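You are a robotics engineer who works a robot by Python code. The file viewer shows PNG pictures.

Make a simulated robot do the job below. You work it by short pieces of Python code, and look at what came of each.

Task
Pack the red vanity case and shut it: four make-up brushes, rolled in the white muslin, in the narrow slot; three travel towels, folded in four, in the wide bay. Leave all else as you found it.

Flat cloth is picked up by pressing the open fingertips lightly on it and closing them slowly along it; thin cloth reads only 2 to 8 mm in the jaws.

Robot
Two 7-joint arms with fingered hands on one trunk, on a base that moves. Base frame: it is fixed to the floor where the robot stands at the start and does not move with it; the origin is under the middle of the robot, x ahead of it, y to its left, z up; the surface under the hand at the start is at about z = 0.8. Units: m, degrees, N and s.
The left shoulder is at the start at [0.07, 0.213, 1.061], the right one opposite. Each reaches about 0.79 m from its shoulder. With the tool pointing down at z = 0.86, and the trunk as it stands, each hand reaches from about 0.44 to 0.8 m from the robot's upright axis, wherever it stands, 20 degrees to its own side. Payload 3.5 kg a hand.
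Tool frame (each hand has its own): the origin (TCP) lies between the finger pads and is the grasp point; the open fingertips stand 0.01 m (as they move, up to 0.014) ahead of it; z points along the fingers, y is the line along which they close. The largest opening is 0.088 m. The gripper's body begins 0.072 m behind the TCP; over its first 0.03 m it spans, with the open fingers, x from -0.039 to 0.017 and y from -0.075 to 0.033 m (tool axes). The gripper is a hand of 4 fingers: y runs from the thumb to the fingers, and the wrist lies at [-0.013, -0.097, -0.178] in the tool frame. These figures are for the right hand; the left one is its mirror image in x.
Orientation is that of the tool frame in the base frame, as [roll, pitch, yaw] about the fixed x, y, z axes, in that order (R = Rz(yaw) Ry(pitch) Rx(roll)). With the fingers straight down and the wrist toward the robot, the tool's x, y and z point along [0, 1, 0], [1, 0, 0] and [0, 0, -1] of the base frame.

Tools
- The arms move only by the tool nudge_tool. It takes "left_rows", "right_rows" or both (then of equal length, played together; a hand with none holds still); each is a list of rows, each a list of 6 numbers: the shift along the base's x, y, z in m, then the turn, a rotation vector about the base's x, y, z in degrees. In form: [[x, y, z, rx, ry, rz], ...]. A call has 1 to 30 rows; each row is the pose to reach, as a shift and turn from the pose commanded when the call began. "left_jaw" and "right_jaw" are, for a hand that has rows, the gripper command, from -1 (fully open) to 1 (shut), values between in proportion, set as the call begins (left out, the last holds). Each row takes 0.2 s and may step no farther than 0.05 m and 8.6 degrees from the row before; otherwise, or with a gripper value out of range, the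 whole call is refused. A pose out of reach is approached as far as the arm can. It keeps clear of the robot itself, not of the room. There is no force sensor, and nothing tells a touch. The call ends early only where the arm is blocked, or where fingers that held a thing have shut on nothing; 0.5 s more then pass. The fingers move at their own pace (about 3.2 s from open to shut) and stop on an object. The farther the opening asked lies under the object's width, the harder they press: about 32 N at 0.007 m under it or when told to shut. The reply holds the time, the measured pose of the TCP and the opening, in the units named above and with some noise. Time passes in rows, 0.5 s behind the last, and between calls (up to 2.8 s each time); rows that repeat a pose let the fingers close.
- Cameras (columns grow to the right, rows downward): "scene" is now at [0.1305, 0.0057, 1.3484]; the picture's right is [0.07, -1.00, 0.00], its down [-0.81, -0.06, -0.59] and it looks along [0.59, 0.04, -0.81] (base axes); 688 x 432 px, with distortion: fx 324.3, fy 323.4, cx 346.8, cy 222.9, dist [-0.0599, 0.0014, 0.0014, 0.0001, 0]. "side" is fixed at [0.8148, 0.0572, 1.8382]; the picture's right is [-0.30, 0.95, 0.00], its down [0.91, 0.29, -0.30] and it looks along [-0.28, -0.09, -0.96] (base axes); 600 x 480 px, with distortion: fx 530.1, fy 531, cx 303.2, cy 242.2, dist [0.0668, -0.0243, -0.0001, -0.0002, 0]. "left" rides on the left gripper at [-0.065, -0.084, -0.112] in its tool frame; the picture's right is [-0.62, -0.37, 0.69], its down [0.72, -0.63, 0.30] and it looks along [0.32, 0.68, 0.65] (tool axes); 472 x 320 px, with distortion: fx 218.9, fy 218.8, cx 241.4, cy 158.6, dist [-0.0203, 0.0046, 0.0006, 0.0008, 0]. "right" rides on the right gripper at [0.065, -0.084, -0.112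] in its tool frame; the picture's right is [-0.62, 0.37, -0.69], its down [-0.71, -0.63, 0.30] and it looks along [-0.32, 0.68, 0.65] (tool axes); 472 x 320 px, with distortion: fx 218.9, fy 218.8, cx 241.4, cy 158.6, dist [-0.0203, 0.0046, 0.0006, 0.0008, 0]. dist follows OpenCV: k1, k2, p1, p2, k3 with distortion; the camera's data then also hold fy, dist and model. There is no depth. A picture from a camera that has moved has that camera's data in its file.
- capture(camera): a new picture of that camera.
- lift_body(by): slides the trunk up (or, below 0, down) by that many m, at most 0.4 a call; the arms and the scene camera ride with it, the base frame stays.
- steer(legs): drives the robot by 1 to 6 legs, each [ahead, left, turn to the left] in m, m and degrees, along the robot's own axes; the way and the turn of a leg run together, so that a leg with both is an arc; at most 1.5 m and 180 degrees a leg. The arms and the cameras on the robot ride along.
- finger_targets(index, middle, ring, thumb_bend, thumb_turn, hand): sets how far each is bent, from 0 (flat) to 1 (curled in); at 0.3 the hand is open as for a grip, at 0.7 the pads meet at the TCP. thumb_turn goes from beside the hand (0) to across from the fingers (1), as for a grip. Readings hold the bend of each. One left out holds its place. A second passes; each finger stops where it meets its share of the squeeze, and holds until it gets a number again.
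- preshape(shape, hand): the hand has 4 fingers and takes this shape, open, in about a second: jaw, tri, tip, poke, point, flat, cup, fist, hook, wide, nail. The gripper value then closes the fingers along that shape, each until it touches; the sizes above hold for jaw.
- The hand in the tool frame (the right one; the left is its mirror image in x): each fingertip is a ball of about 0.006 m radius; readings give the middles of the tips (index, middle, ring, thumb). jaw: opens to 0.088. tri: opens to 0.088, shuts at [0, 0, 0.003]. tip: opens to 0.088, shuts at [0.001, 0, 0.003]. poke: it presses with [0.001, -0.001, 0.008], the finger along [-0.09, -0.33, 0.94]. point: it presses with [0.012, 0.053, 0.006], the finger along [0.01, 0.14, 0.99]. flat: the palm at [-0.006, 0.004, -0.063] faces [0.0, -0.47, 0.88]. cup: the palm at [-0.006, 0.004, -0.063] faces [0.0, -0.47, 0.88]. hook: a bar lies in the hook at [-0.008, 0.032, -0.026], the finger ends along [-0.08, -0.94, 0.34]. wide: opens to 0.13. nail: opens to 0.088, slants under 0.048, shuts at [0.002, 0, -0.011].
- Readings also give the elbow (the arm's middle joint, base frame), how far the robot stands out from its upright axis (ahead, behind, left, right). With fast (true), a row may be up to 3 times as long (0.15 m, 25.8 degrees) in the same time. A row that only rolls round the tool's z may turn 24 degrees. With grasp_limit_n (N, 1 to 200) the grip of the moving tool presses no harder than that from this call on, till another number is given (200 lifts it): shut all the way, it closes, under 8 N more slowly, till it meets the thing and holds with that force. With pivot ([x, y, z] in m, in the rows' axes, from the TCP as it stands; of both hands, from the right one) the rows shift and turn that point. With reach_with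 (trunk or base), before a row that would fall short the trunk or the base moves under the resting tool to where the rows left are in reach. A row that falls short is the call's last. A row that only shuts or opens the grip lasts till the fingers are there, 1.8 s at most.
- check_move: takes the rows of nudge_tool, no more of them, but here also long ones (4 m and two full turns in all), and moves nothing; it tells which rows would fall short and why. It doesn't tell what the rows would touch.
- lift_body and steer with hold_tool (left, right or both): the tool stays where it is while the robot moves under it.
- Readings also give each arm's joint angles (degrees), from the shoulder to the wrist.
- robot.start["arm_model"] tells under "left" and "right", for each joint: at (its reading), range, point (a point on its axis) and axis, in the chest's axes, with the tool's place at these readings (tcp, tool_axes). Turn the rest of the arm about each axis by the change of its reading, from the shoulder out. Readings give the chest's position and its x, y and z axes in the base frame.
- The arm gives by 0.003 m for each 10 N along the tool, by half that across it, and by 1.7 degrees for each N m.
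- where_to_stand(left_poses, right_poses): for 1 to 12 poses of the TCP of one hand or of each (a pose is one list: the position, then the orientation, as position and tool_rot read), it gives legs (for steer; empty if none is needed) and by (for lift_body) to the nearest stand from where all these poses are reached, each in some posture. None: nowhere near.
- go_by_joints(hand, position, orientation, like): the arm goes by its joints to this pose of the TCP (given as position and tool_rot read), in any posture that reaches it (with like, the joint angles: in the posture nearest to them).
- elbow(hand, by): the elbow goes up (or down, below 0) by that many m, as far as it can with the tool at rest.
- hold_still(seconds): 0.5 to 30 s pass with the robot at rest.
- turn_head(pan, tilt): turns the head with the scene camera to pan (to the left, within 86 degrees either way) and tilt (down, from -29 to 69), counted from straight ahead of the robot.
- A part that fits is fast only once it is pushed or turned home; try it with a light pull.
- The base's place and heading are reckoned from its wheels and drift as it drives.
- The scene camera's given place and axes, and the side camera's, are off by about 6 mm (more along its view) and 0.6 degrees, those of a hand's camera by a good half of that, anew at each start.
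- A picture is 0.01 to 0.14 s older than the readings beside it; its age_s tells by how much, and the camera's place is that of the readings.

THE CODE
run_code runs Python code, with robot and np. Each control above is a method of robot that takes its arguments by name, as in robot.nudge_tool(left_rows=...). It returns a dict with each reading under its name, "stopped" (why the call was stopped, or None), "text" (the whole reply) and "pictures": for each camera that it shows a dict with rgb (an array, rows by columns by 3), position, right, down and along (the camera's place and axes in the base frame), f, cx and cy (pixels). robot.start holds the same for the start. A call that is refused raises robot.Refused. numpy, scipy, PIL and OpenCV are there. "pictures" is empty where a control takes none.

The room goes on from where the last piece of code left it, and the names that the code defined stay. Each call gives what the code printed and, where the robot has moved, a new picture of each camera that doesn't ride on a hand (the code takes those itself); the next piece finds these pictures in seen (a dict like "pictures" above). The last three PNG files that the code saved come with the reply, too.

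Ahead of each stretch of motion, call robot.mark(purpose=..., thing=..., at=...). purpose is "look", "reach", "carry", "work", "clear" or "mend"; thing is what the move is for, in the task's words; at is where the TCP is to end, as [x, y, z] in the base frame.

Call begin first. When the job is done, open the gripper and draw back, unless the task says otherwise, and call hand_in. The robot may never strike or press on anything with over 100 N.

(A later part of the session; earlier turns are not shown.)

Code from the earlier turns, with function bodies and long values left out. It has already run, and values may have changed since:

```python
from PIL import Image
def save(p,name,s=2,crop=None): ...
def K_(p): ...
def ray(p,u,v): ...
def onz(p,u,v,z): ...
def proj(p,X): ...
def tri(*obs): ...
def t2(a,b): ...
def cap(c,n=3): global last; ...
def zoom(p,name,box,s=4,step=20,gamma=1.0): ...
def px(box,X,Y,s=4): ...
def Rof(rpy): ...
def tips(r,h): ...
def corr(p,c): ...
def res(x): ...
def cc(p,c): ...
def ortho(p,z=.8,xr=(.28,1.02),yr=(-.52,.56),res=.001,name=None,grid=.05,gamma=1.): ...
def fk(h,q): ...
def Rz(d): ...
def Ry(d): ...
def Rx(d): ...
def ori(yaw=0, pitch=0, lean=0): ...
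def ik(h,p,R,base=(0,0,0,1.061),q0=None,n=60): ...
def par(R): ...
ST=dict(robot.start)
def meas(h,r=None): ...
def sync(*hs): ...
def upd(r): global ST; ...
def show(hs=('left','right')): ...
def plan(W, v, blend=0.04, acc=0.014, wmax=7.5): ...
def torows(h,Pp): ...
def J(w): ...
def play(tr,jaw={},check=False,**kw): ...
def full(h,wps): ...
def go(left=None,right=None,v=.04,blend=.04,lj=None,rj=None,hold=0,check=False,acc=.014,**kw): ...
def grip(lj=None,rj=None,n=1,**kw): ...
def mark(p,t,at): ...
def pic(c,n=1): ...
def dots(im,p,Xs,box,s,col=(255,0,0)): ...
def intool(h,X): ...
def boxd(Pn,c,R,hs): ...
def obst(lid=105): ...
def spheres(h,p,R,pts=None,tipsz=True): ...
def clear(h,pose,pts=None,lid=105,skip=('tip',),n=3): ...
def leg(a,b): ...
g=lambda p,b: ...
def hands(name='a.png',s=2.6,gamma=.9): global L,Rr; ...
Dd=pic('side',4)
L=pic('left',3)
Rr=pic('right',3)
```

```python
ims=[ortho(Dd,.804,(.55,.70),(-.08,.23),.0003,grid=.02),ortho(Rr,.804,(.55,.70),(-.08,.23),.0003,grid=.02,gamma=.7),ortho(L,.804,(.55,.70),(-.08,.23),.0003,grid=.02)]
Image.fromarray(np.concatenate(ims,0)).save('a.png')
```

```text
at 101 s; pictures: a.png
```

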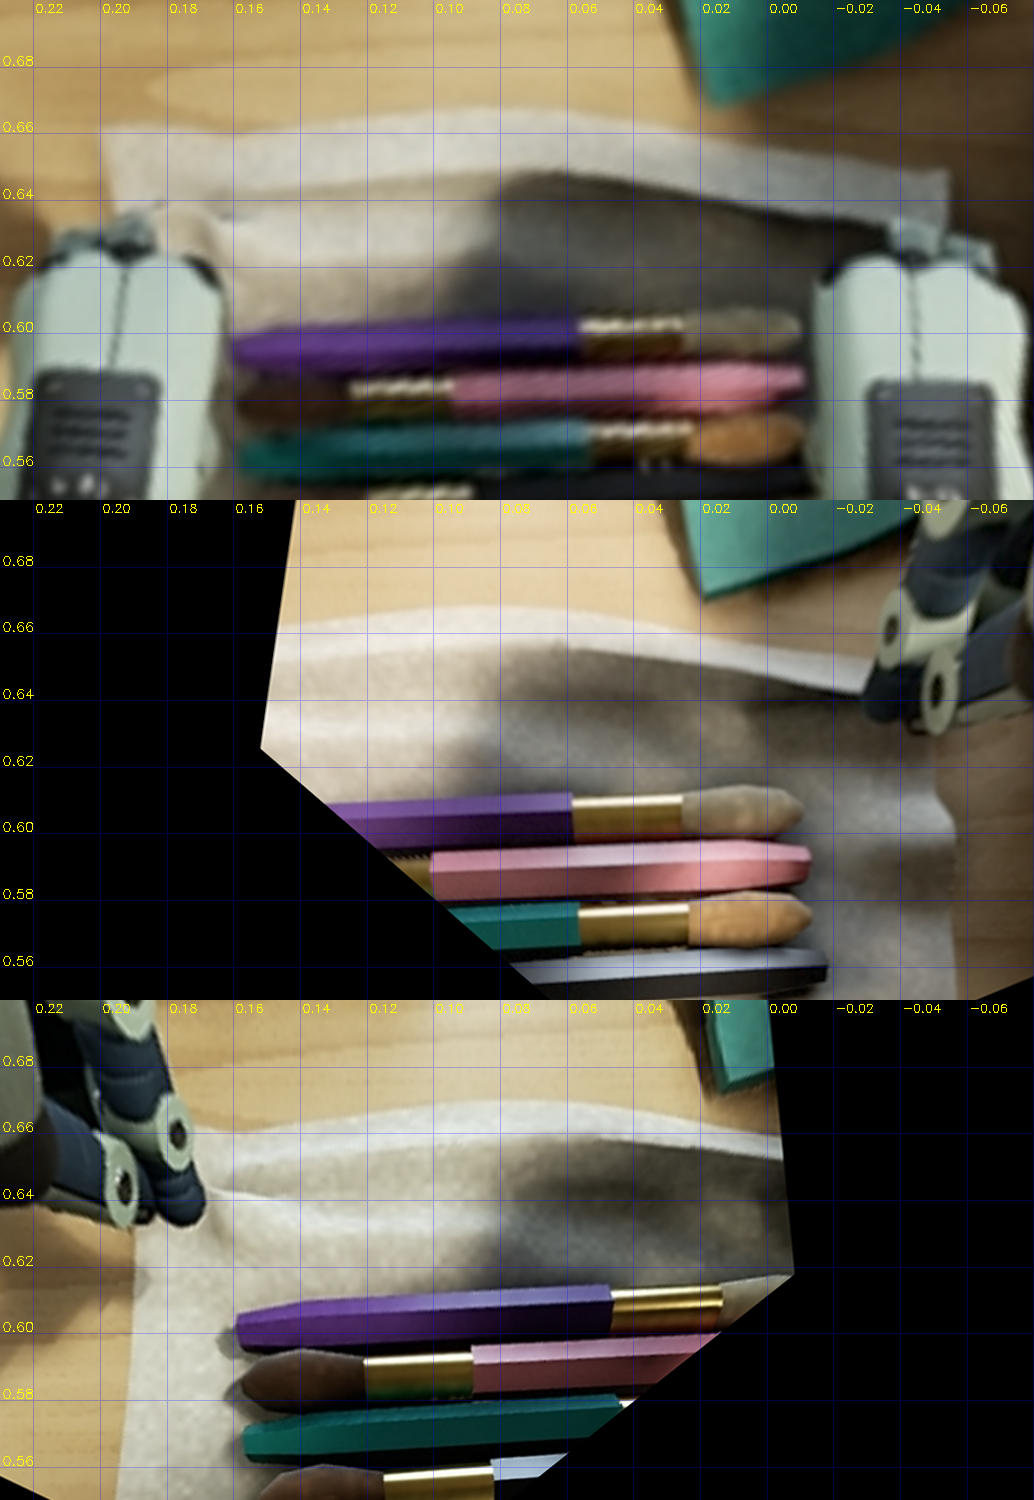

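```python
mark('mend','white muslin',[.634,.175,.812])
r=upd(robot.preshape(shape='tip',hand='left'));print(ST['left_fingertips'],ST['left_gripper_width'])
wl=[[.634,.176,.835,-3,0,0],[.634,.176,.8105]];wr=[[.626,-.022,.833,0,0,0],[.626,-.022,.8085]]
r=go(left=wl,right=wr,v=[.004,.006],blend=.008,lj=J(.032),rj=J(.032),grasp_limit_n=6);show()
print(ST['left_fingertips'],ST['right_fingertips']);hands('a.png',gamma=.7)
r=grip(lj=J(.008),rj=J(.008),n=1);show();print(ST['left_fingertips'],ST['right_fingertips'])
def hz(name,s=5,gamma=.7):
    global L,Rr
    L=pic('left',2);Rr=pic('right',2)
    Image.fromarray(np.concatenate([zoom(L,None,(200,130,340,260),s,gamma=gamma),zoom(Rr,None,(140,130,280,260),s,gamma=gamma)],1)).save(name)
hz('b.png')
```

```text
[[-0.0029, 0.0496, 0.001], [0.0079, -0.0032, -0.037], [0.0209, -0.0068, -0.0451], [0.0034, -0.0465, 0.0009]] 0.0788
left at [0.6346 0.1752 0.8133] [-2.9 -0.3 -0.2] err [ 0.6 -0.8  2.8] w 0.0338 q [101.5, 13.0, 44.6, 80.6, 34.0, 16.9, -23.7]
right at [ 0.6254 -0.0225  0.8099] [-0.1 -0.1 -0.1] err [-0.6 -0.5  1.4] w 0.0315 q [101.2, 12.4, 45.7, 82.6, 38.2, 19.7, -18.3]
t 104.7 base [0.0255, 0.0687, 0.7] chest [0.0272, 0.0716, 1.1505] stopped None
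[[-0.0005, 0.02, 0.003], [0.0081, -0.0028, -0.0402], [0.0213, -0.006, -0.047], [-0.0002, -0.0231, 0.0026]] [[0.004, 0.0212, 0.0034], [-0.0094, 0.0222, 0.0026], [-0.0238, 0.0238, 0.0005], [-0.0002, -0.0236, 0.0033]]
left at [0.6341 0.1753 0.8118] [-2.9 -0.1 -0.2] err [ 0.1 -0.7  1.3] w 0.0146 q [101.4, 13.0, 44.5, 80.5, 34.0, 16.7, -23.7]
right at [ 0.625  -0.0222  0.8087] [-0.1  0.  -0.1] err [-1.  -0.2  0.2] w 0.0083 q [101.2, 12.4, 45.7, 82.6, 38.2, 19.7, -18.3]
t 106.0 base [0.0255, 0.0687, 0.7] chest [0.0275, 0.0717, 1.1503] stopped None
[[-0.0017, 0.0058, 0.0012], [0.0068, -0.0027, -0.045], [0.0214, -0.0064, -0.0505], [-0.0023, -0.007, 0.0001]] [[0.0051, 0.0069, 0.002], [-0.0091, 0.0079, 0.0029], [-0.023, 0.0056, 0.0005], [0.0008, -0.0057, 0.0011]]
at 106 s; pictures: scene, side, a.png, b.png
```

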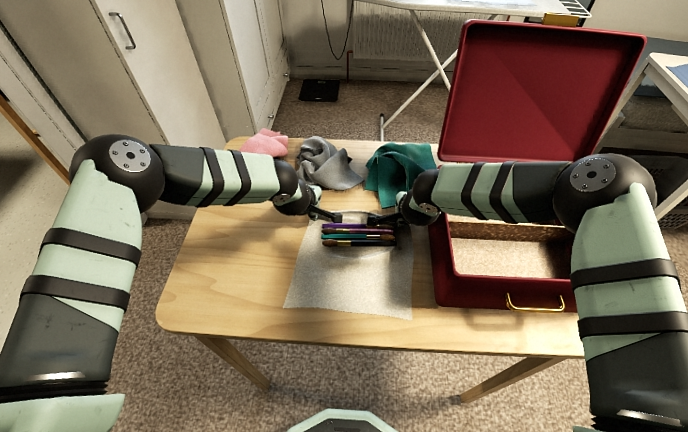

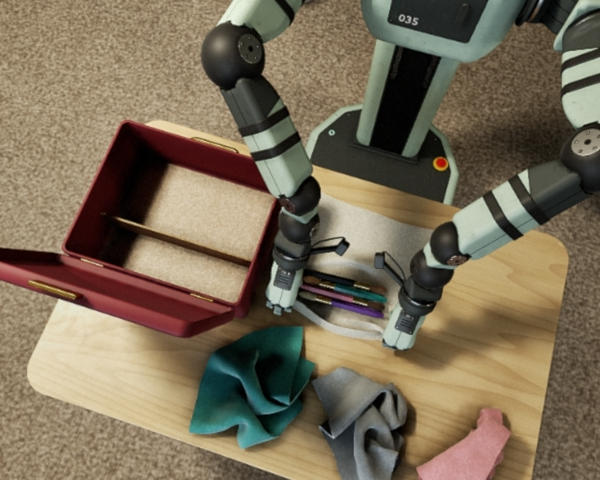

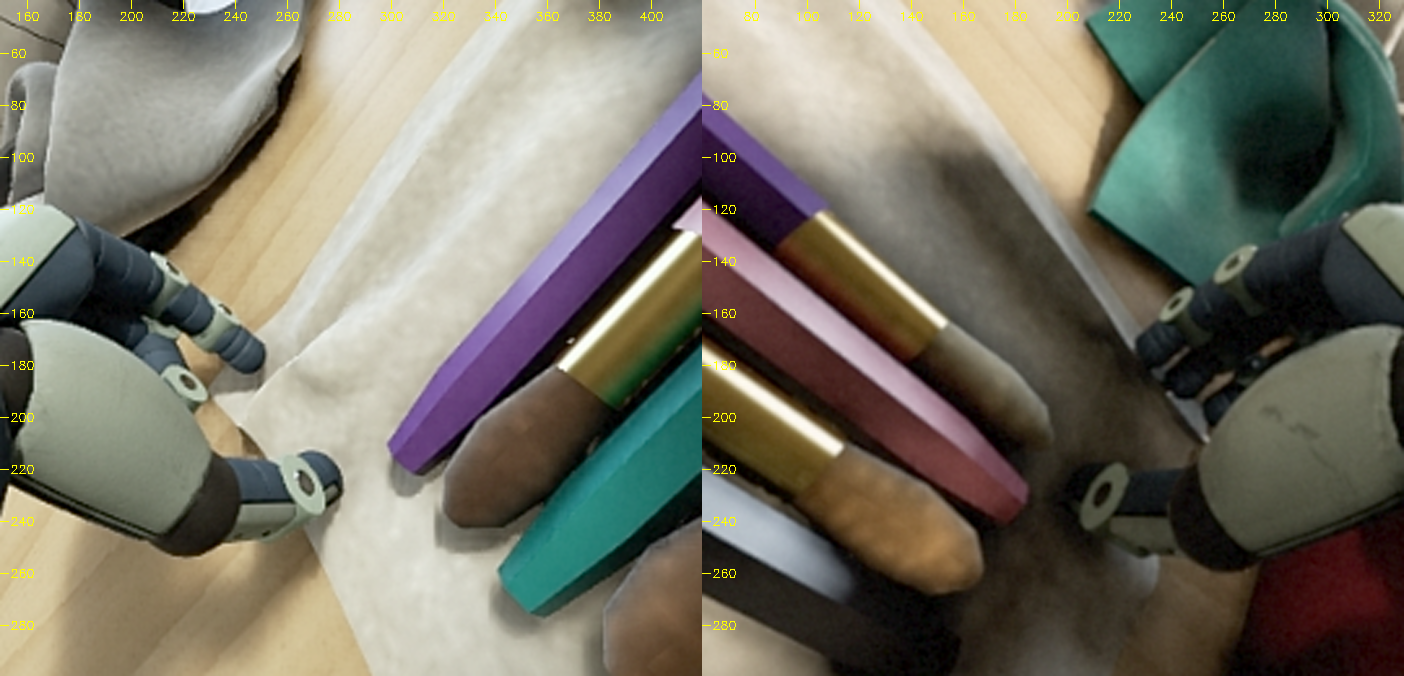

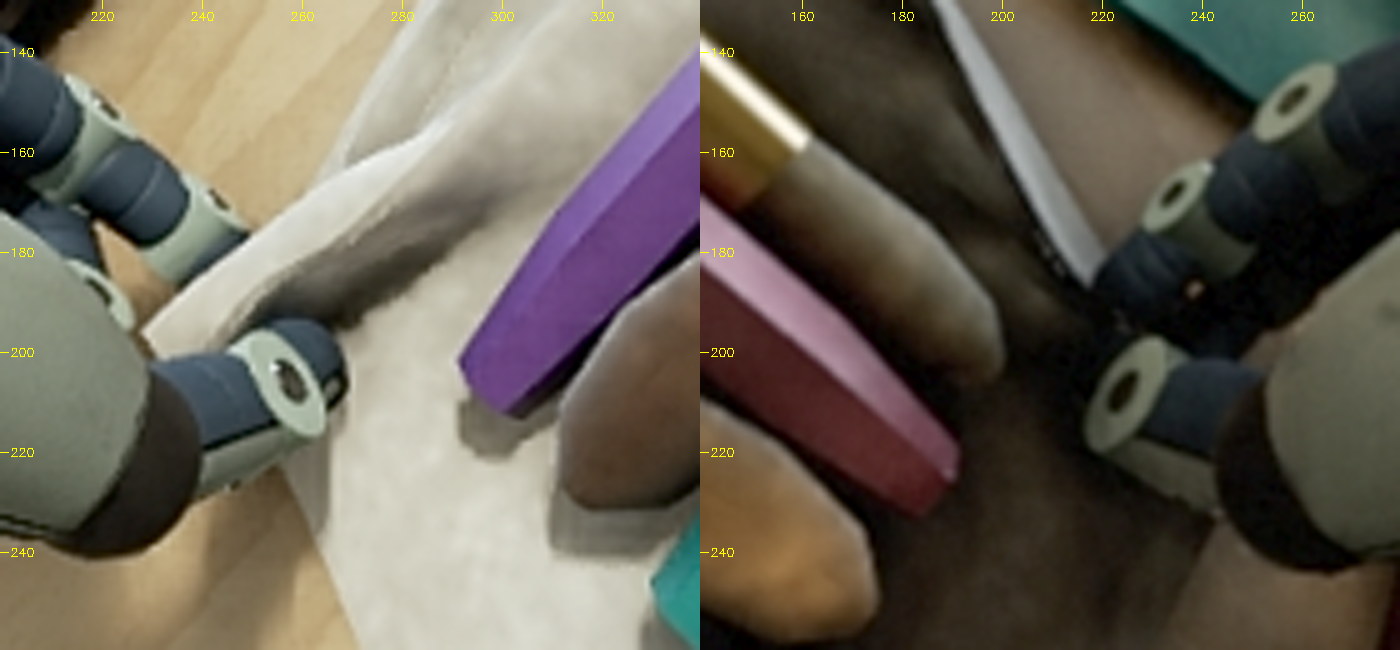

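```python
Rr=pic('right',5);zoom(Rr,'a.png',(130,100,290,260),6,gamma=.45);Dd=pic('side',4);zoom(Dd,'b.png',(255,230,425,370),7,step=10,gamma=.8)
print({k:v for k,v in last.items() if k not in('pictures',)})
```

```text
{'stopped': None, 'text': 'taken', 'taken': ''}
at 106 s; pictures: a.png, b.png
```

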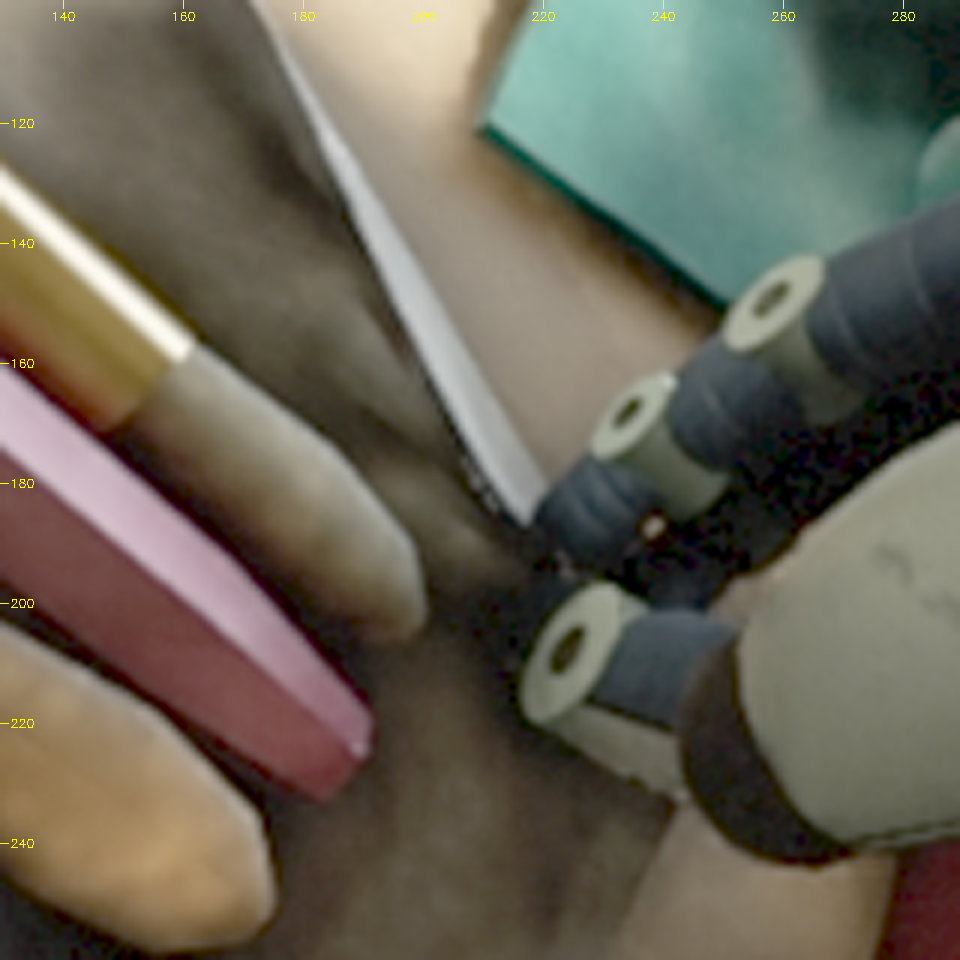

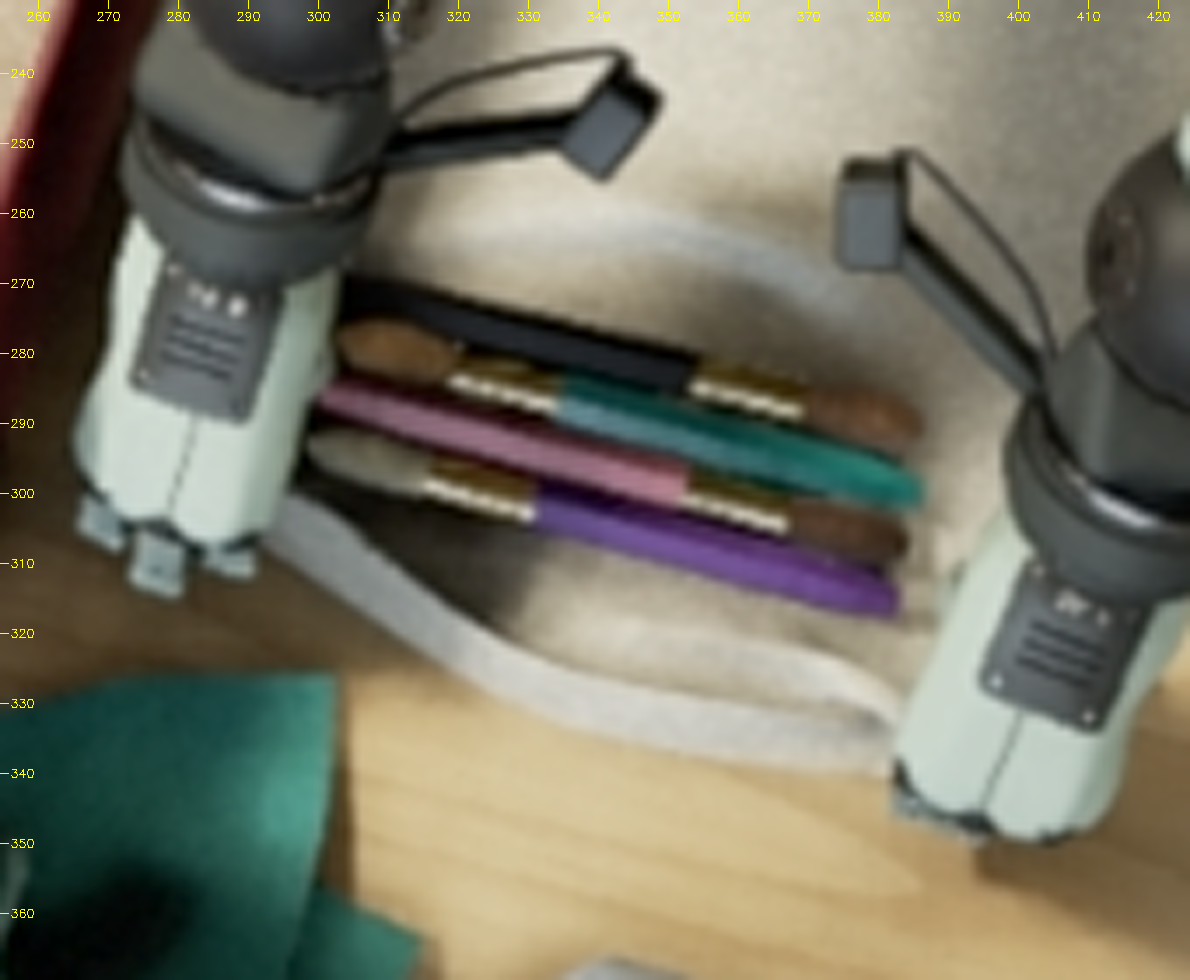

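```python
r=go(left=[[.634,.176,.8108]],right=[[.625,-.024,.8115,0,5,0]],v=.002,lj=1,rj=J(.058),hold=6,grasp_limit_n=6);show();print(ST['left_fingertips'],ST['right_fingertips'])
L=pic('left',2);Rr=pic('right',4)
Image.fromarray(np.concatenate([zoom(L,None,(190,110,350,270),4.4,gamma=.8),zoom(Rr,None,(130,110,290,270),4.4,gamma=.45)],1)).save('a.png')
Dd=pic('side',3);zoom(Dd,'b.png',(255,230,425,370),7,step=10,gamma=.8);
```

```text
left at [0.6341 0.1755 0.8122] [-2.9 -0.1 -0.2] err [ 0.1 -0.5  1.4] w 0.0117 q [101.5, 13.0, 44.6, 80.5, 34.0, 16.7, -23.7]
right at [ 0.624  -0.0238  0.8121] [-0.   4.7 -0.3] err [-1.   0.2  0.6] w 0.0559 q [101.6, 11.6, 46.3, 79.0, 40.2, 12.3, -19.6]
t 110.5 base [0.0255, 0.0687, 0.7] chest [0.0274, 0.0718, 1.1504] stopped None
[[-0.0022, 0.0059, 0.0014], [0.0079, -0.002, -0.0492], [0.021, -0.0031, -0.0553], [-0.0011, -0.0072, 0.0008]] [[0.0051, 0.035, 0.0034], [-0.0104, 0.0352, 0.0032], [-0.0224, 0.0354, 0.0001], [0.0, -0.0363, 0.0018]]
at 111 s; pictures: scene, side, a.png, b.png
```

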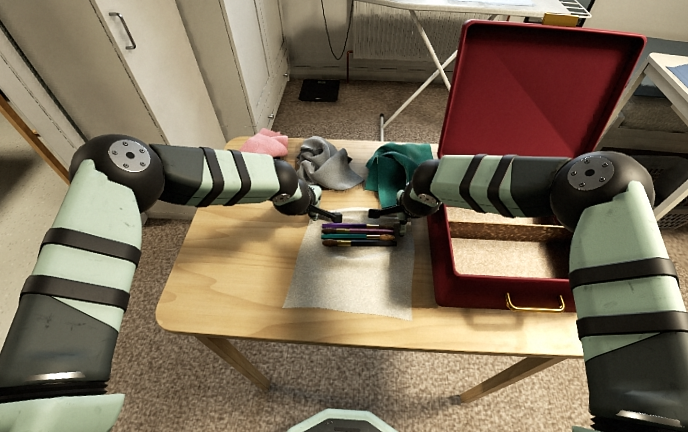

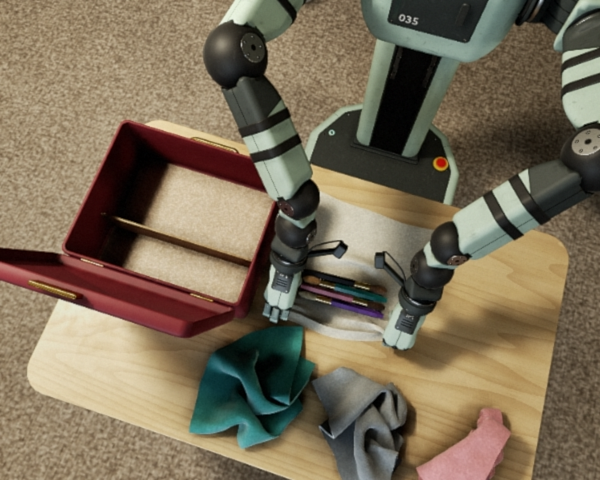

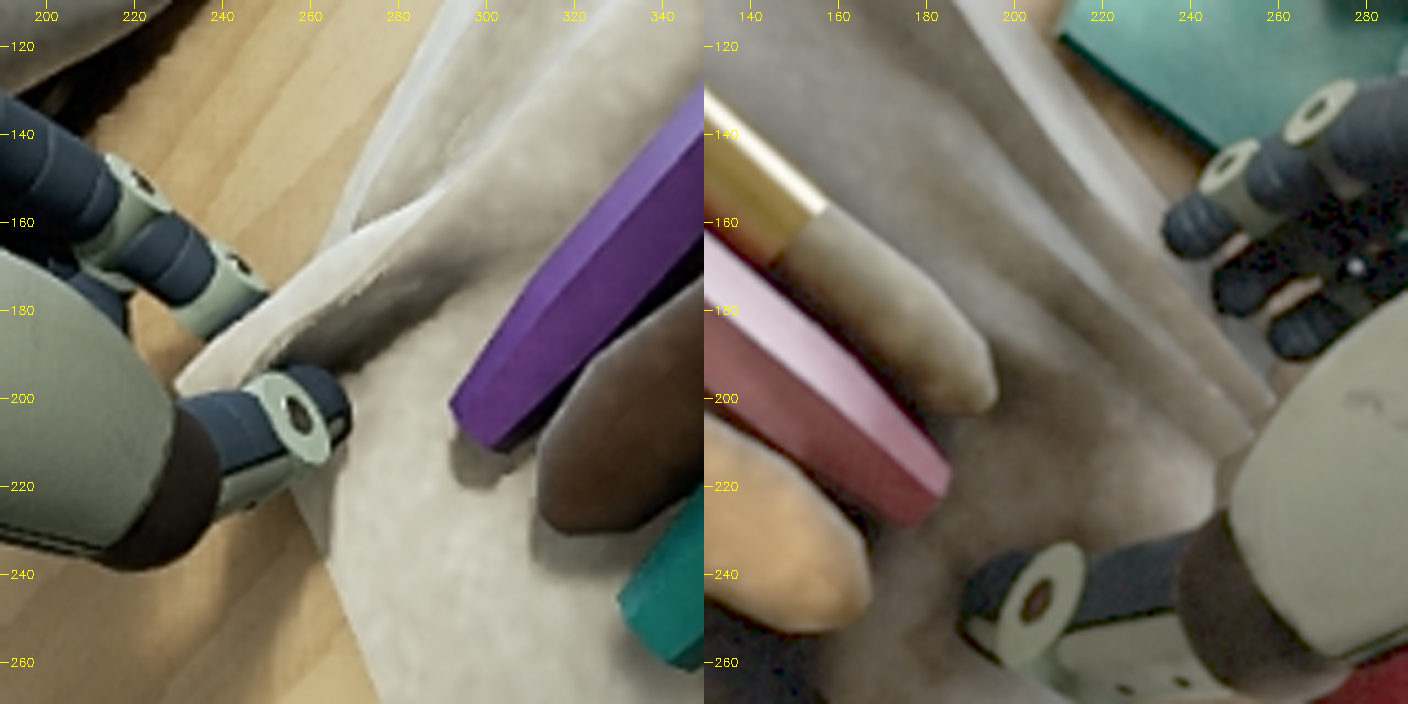

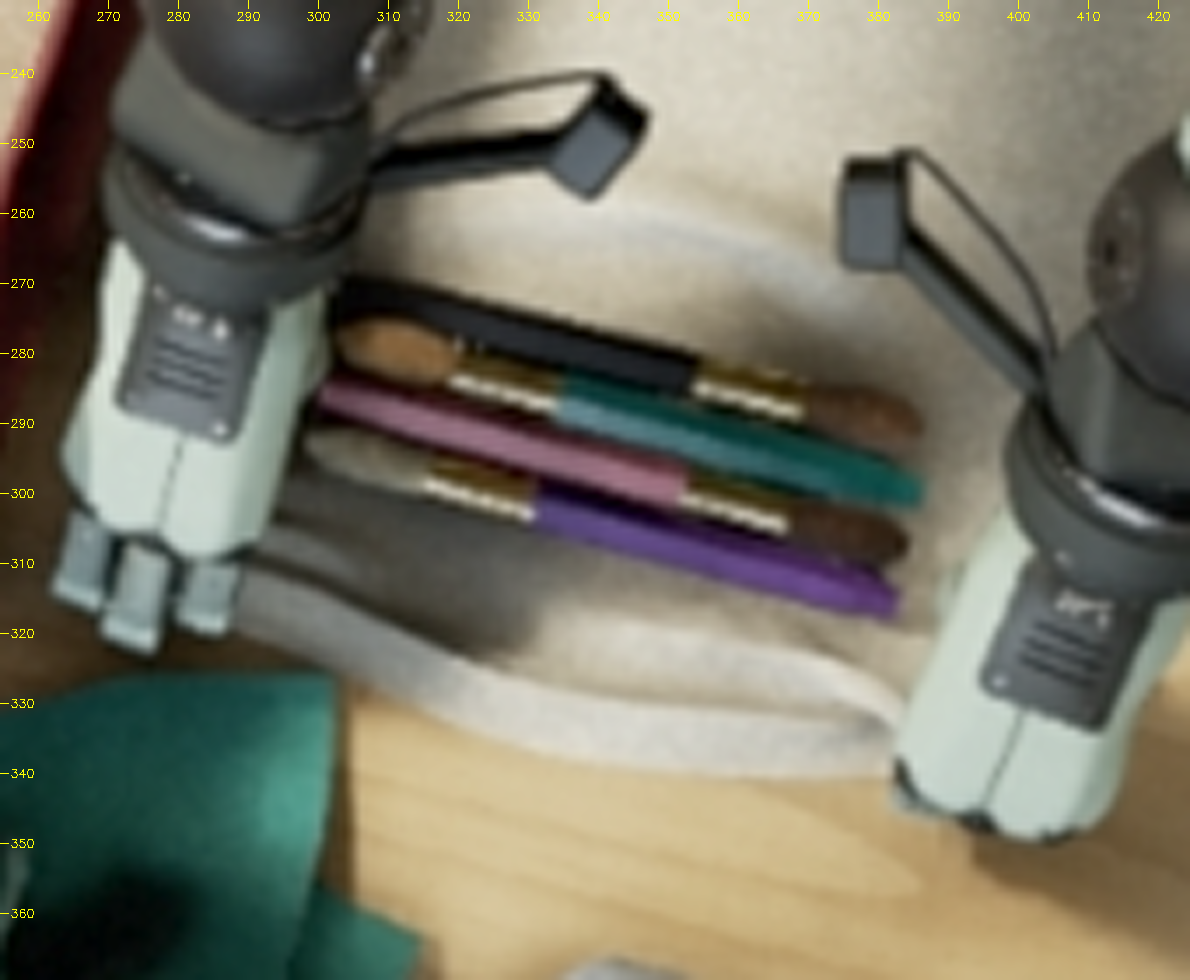

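```python
r=go(right=[[.625,-.024,.8085,0,0,0]],v=.005);show(['right'])
r=go(right=[[.617,-.024,.8075,0,0,0]],v=.001,rj=1,hold=5,grasp_limit_n=6);show(['right']);print(ST['right_fingertips'])
Rr=pic('right',4);zoom(Rr,'a.png',(130,100,290,260),6,gamma=.45);
```

```text
right at [ 0.6242 -0.0242  0.8094] [-0.1  0.  -0.1] err [-0.8 -0.2  0.9] w 0.0559 q [101.5, 12.6, 45.3, 83.1, 37.9, 19.8, -18.1]
t 112.3 base [0.0255, 0.0687, 0.7] chest [0.0272, 0.0717, 1.1504] stopped None
right at [ 0.6176 -0.0238  0.8107] [-0.1 -0.1 -0.1] err [0.6 0.2 3.2] w 0.0 q [102.0, 13.1, 45.4, 85.2, 38.5, 20.9, -17.1]
t 118.0 base [0.0255, 0.0687, 0.7] chest [0.0271, 0.0718, 1.1504] stopped None
[[0.0053, 0.0036, 0.0039], [-0.0089, 0.0031, 0.0039], [-0.0234, -0.0006, 0.001], [0.0003, -0.0092, 0.0034]]
at 118 s; pictures: scene, side, a.png
```

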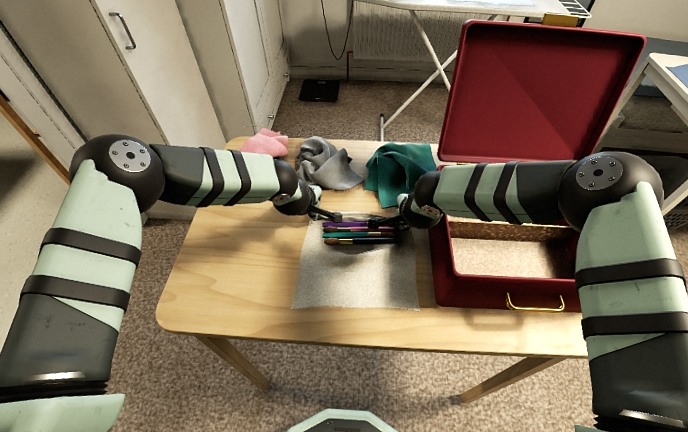

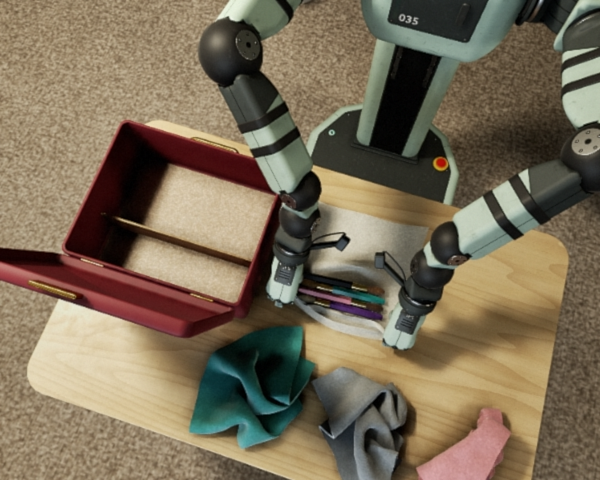

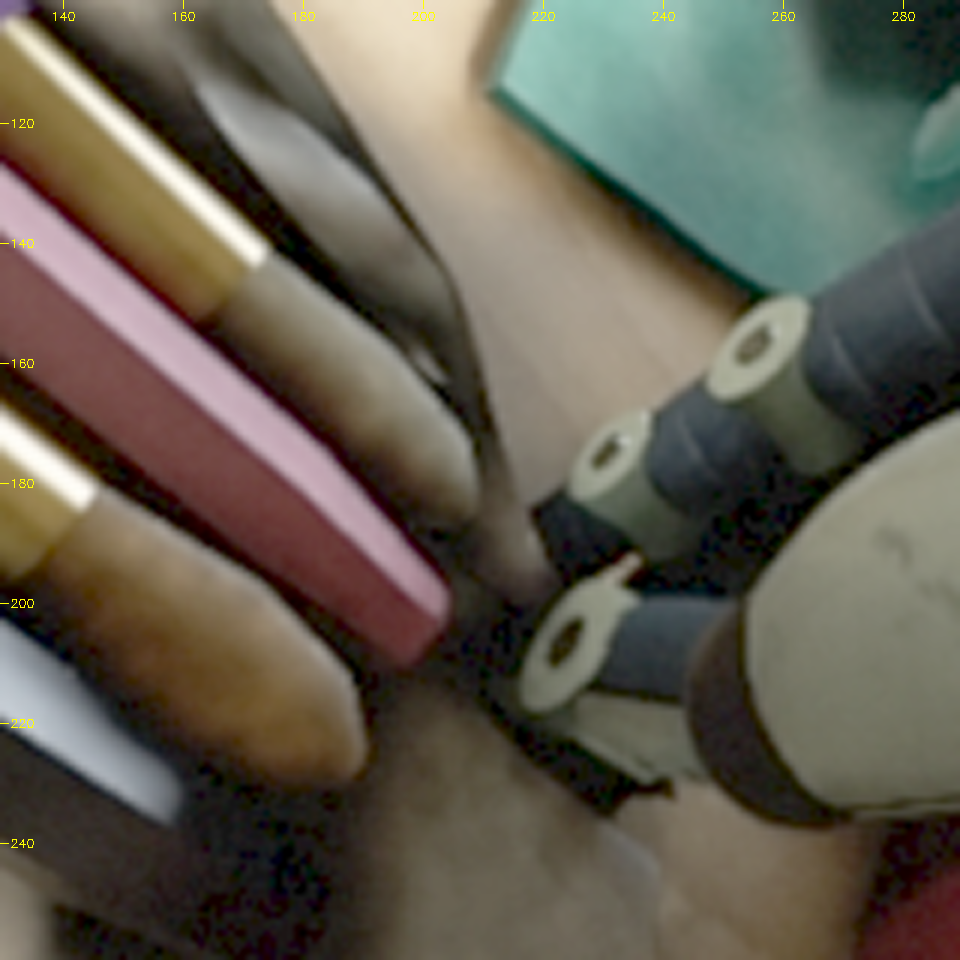

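```python
mark('work','white muslin',[.56,.073,.835])
r=go(left=[[.632,.177,.824],[.622,.178,.836]],right=[[.617,-.025,.821],[.612,-.027,.833]],v=.008,blend=.008);show();print(ST['left_fingertips'],ST['right_fingertips'])
L=pic('left',2);Rr=pic('right',3)
Image.fromarray(np.concatenate([zoom(L,None,(180,20,440,300),2.7,gamma=.8),zoom(Rr,None,(40,20,300,300),2.7,gamma=.55)],1)).save('a.png')
Dd=pic('side',3);zoom(Dd,'b.png',(255,180,445,370),6,step=10,gamma=.8);
```

```text
left at [0.6221 0.1775 0.8361] [-2.9  0.  -0.2] err [ 0.1 -0.5  0.1] w 0.0117 q [104.8, 15.7, 46.9, 86.5, 37.6, 18.1, -22.6]
right at [ 0.6109 -0.0271  0.8328] [-0.1  0.2 -0.1] err [-1.1 -0.1 -0.2] w 0.0 q [105.6, 14.7, 46.1, 89.5, 40.7, 20.4, -15.6]
t 119.4 base [0.0255, 0.0687, 0.7] chest [0.0281, 0.072, 1.1515] stopped None
[[-0.0022, 0.0059, 0.0014], [0.0079, -0.002, -0.0492], [0.021, -0.0031, -0.0553], [-0.0011, -0.0072, 0.0008]] [[0.0053, 0.0036, 0.0039], [-0.0091, 0.0042, 0.0049], [-0.0234, -0.0006, 0.001], [0.0003, -0.0092, 0.0034]]
at 119 s; pictures: scene, side, a.png, b.png
```

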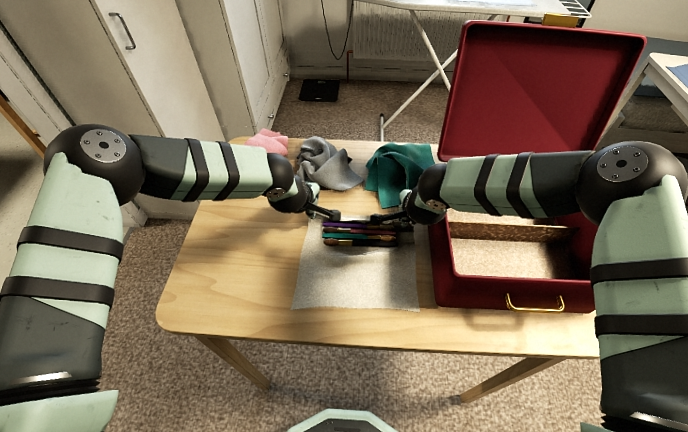

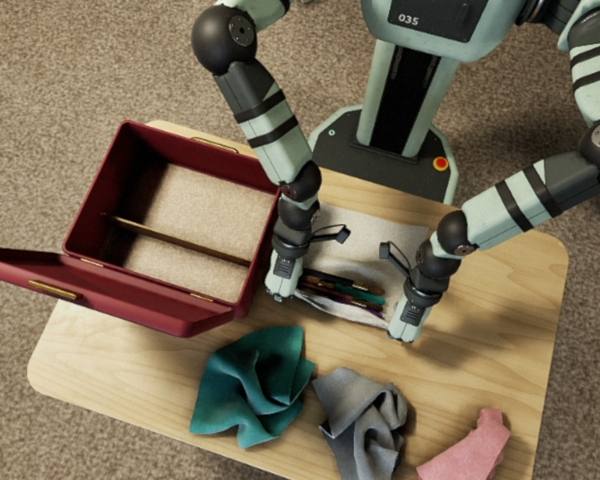

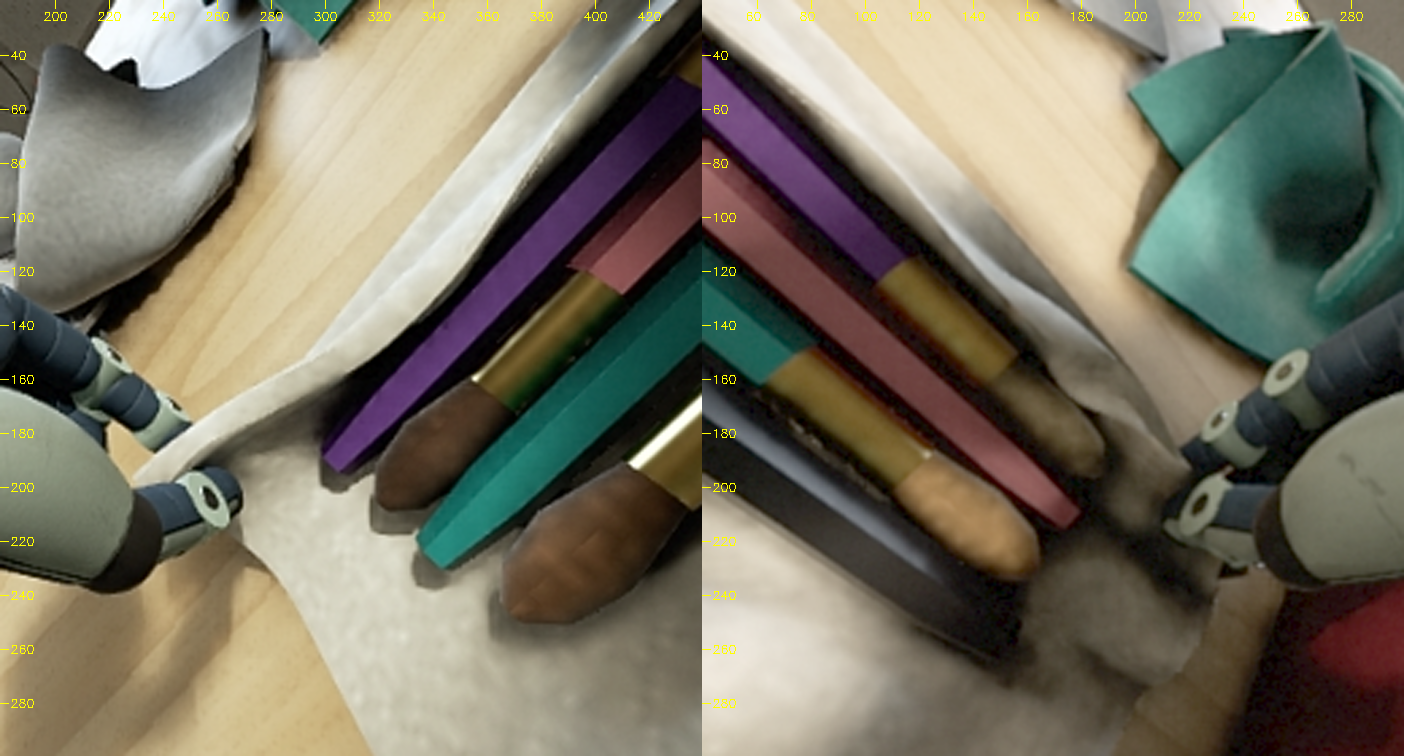

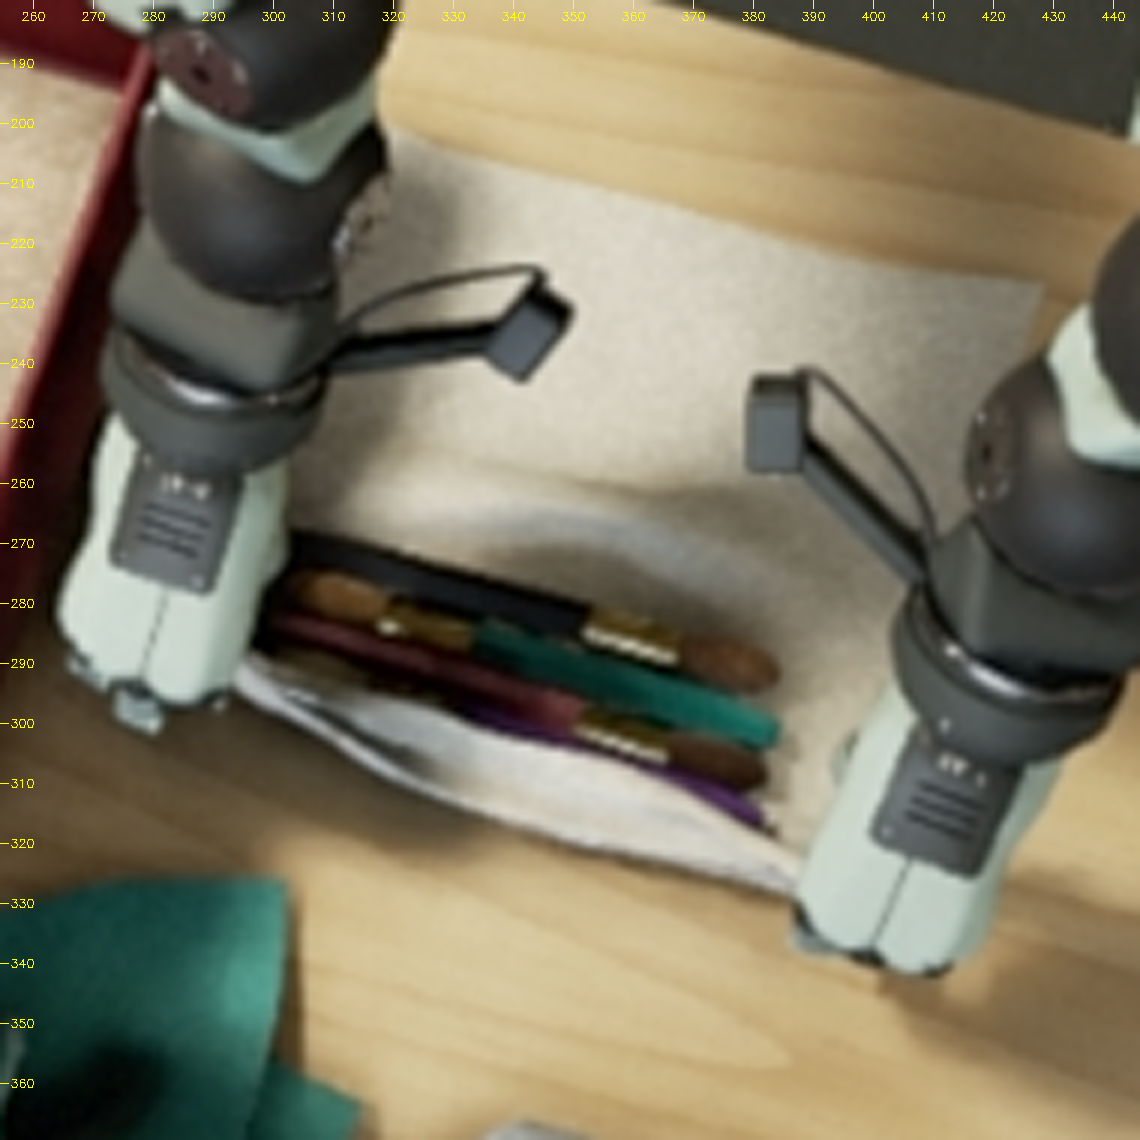

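```python
r=go(left=[[.612,.179,.856],[.565,.179,.856,-3,-6,0]],right=[[.606,-.029,.856],[.56,-.029,.856,0,-6,0]],v=.01,blend=.02);show()
def look2(g=.7):
    global L,Rr,Dd
    L=pic('left',2);Rr=pic('right',2)
    Image.fromarray(np.concatenate([zoom(L,None,(190,0,472,300),2.5,gamma=.85),zoom(Rr,None,(10,0,292,300),2.5,gamma=g)],1)).save('a.png')
    Dd=pic('side',3);zoom(Dd,'b.png',(255,170,445,360),5.5,step=10,gamma=.8)
look2(.6)
```

```text
left at [0.5649 0.1786 0.8562] [-3.  -5.9  0.1] err [-0.1 -0.4  0.2] w 0.0117 q [110.4, 19.9, 46.3, 107.5, 41.6, 34.1, -12.5]
right at [ 0.5599 -0.0292  0.8556] [-0.  -5.7  0. ] err [-0.1 -0.2 -0.4] w 0.0 q [110.3, 18.4, 47.0, 108.4, 46.6, 35.0, -5.1]
t 121.4 base [0.0255, 0.0687, 0.7] chest [0.0278, 0.072, 1.1517] stopped None
at 122 s; pictures: scene, side, a.png, b.png
```

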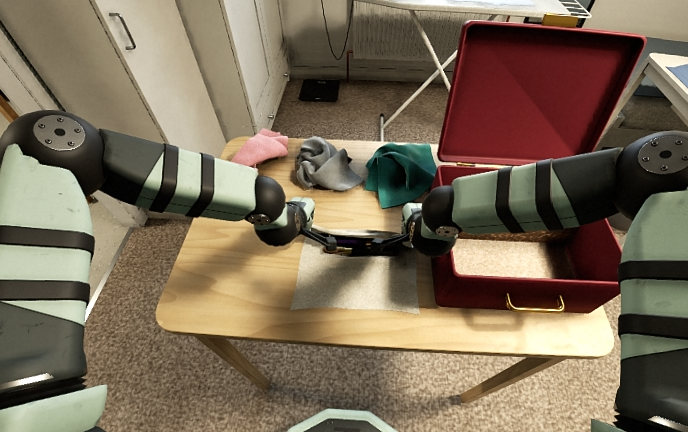

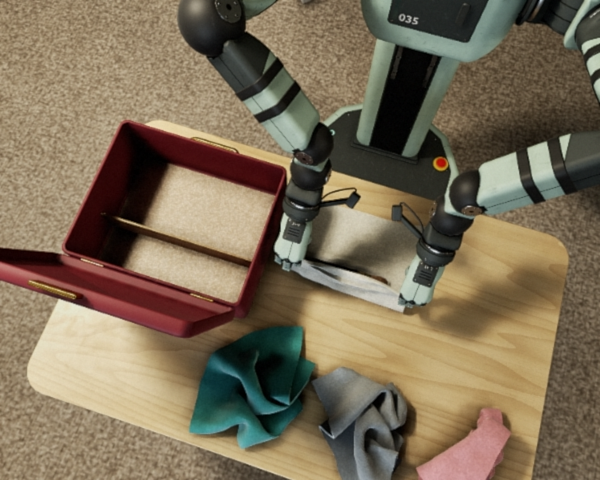

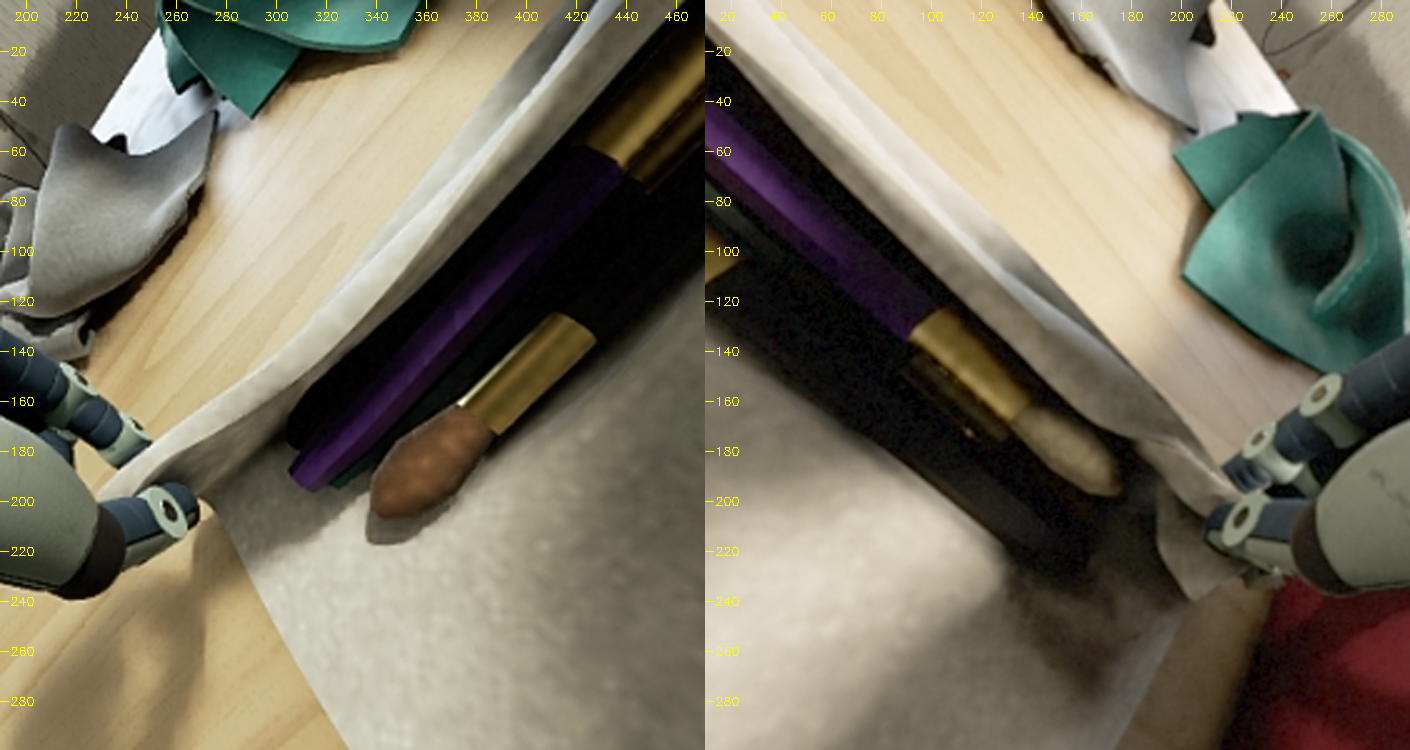

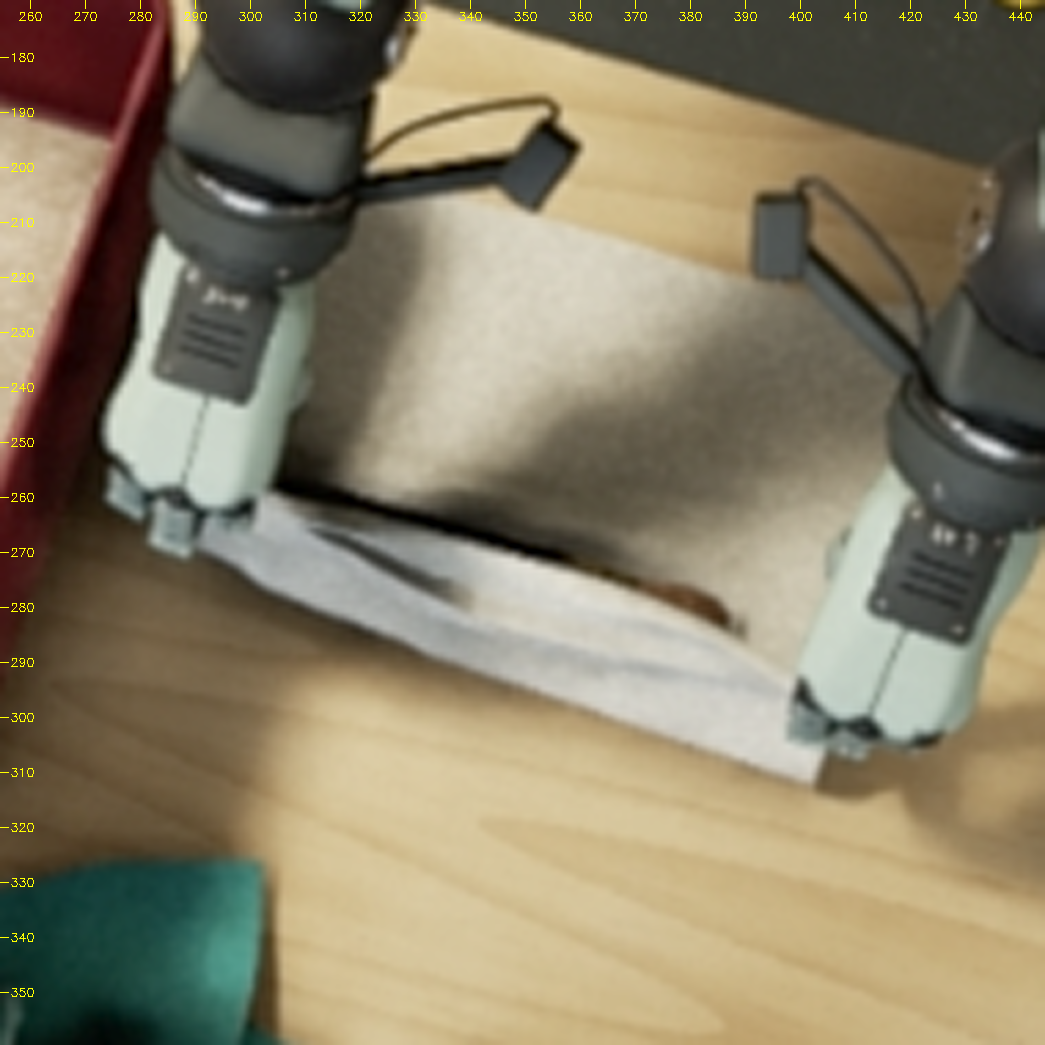

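```python
w=lambda y,yw,dx:[[.53+dx,y,.848,yw,-6,0],[.508+dx,y,.826,yw,-4,0]]
r=go(left=w(.179,-3,.002),right=w(-.029,0,0),v=.008,blend=.015);show();look2(.6)
```

```text
left at [0.5099 0.1787 0.826 ] [-2.9 -4.3 -0.2] err [-0.1 -0.3  0. ] w 0.0117 q [107.2, 19.9, 45.5, 116.3, 45.1, 42.2, -5.3]
right at [ 0.5068 -0.0294  0.8258] [ 0.  -4.  -0.1] err [-1.2 -0.4 -0.2] w 0.0 q [107.5, 16.7, 45.6, 116.5, 50.7, 41.8, 4.2]
t 124.1 base [0.0255, 0.0687, 0.7] chest [0.0273, 0.0718, 1.1516] stopped None
at 124 s; pictures: scene, side, a.png, b.png
```

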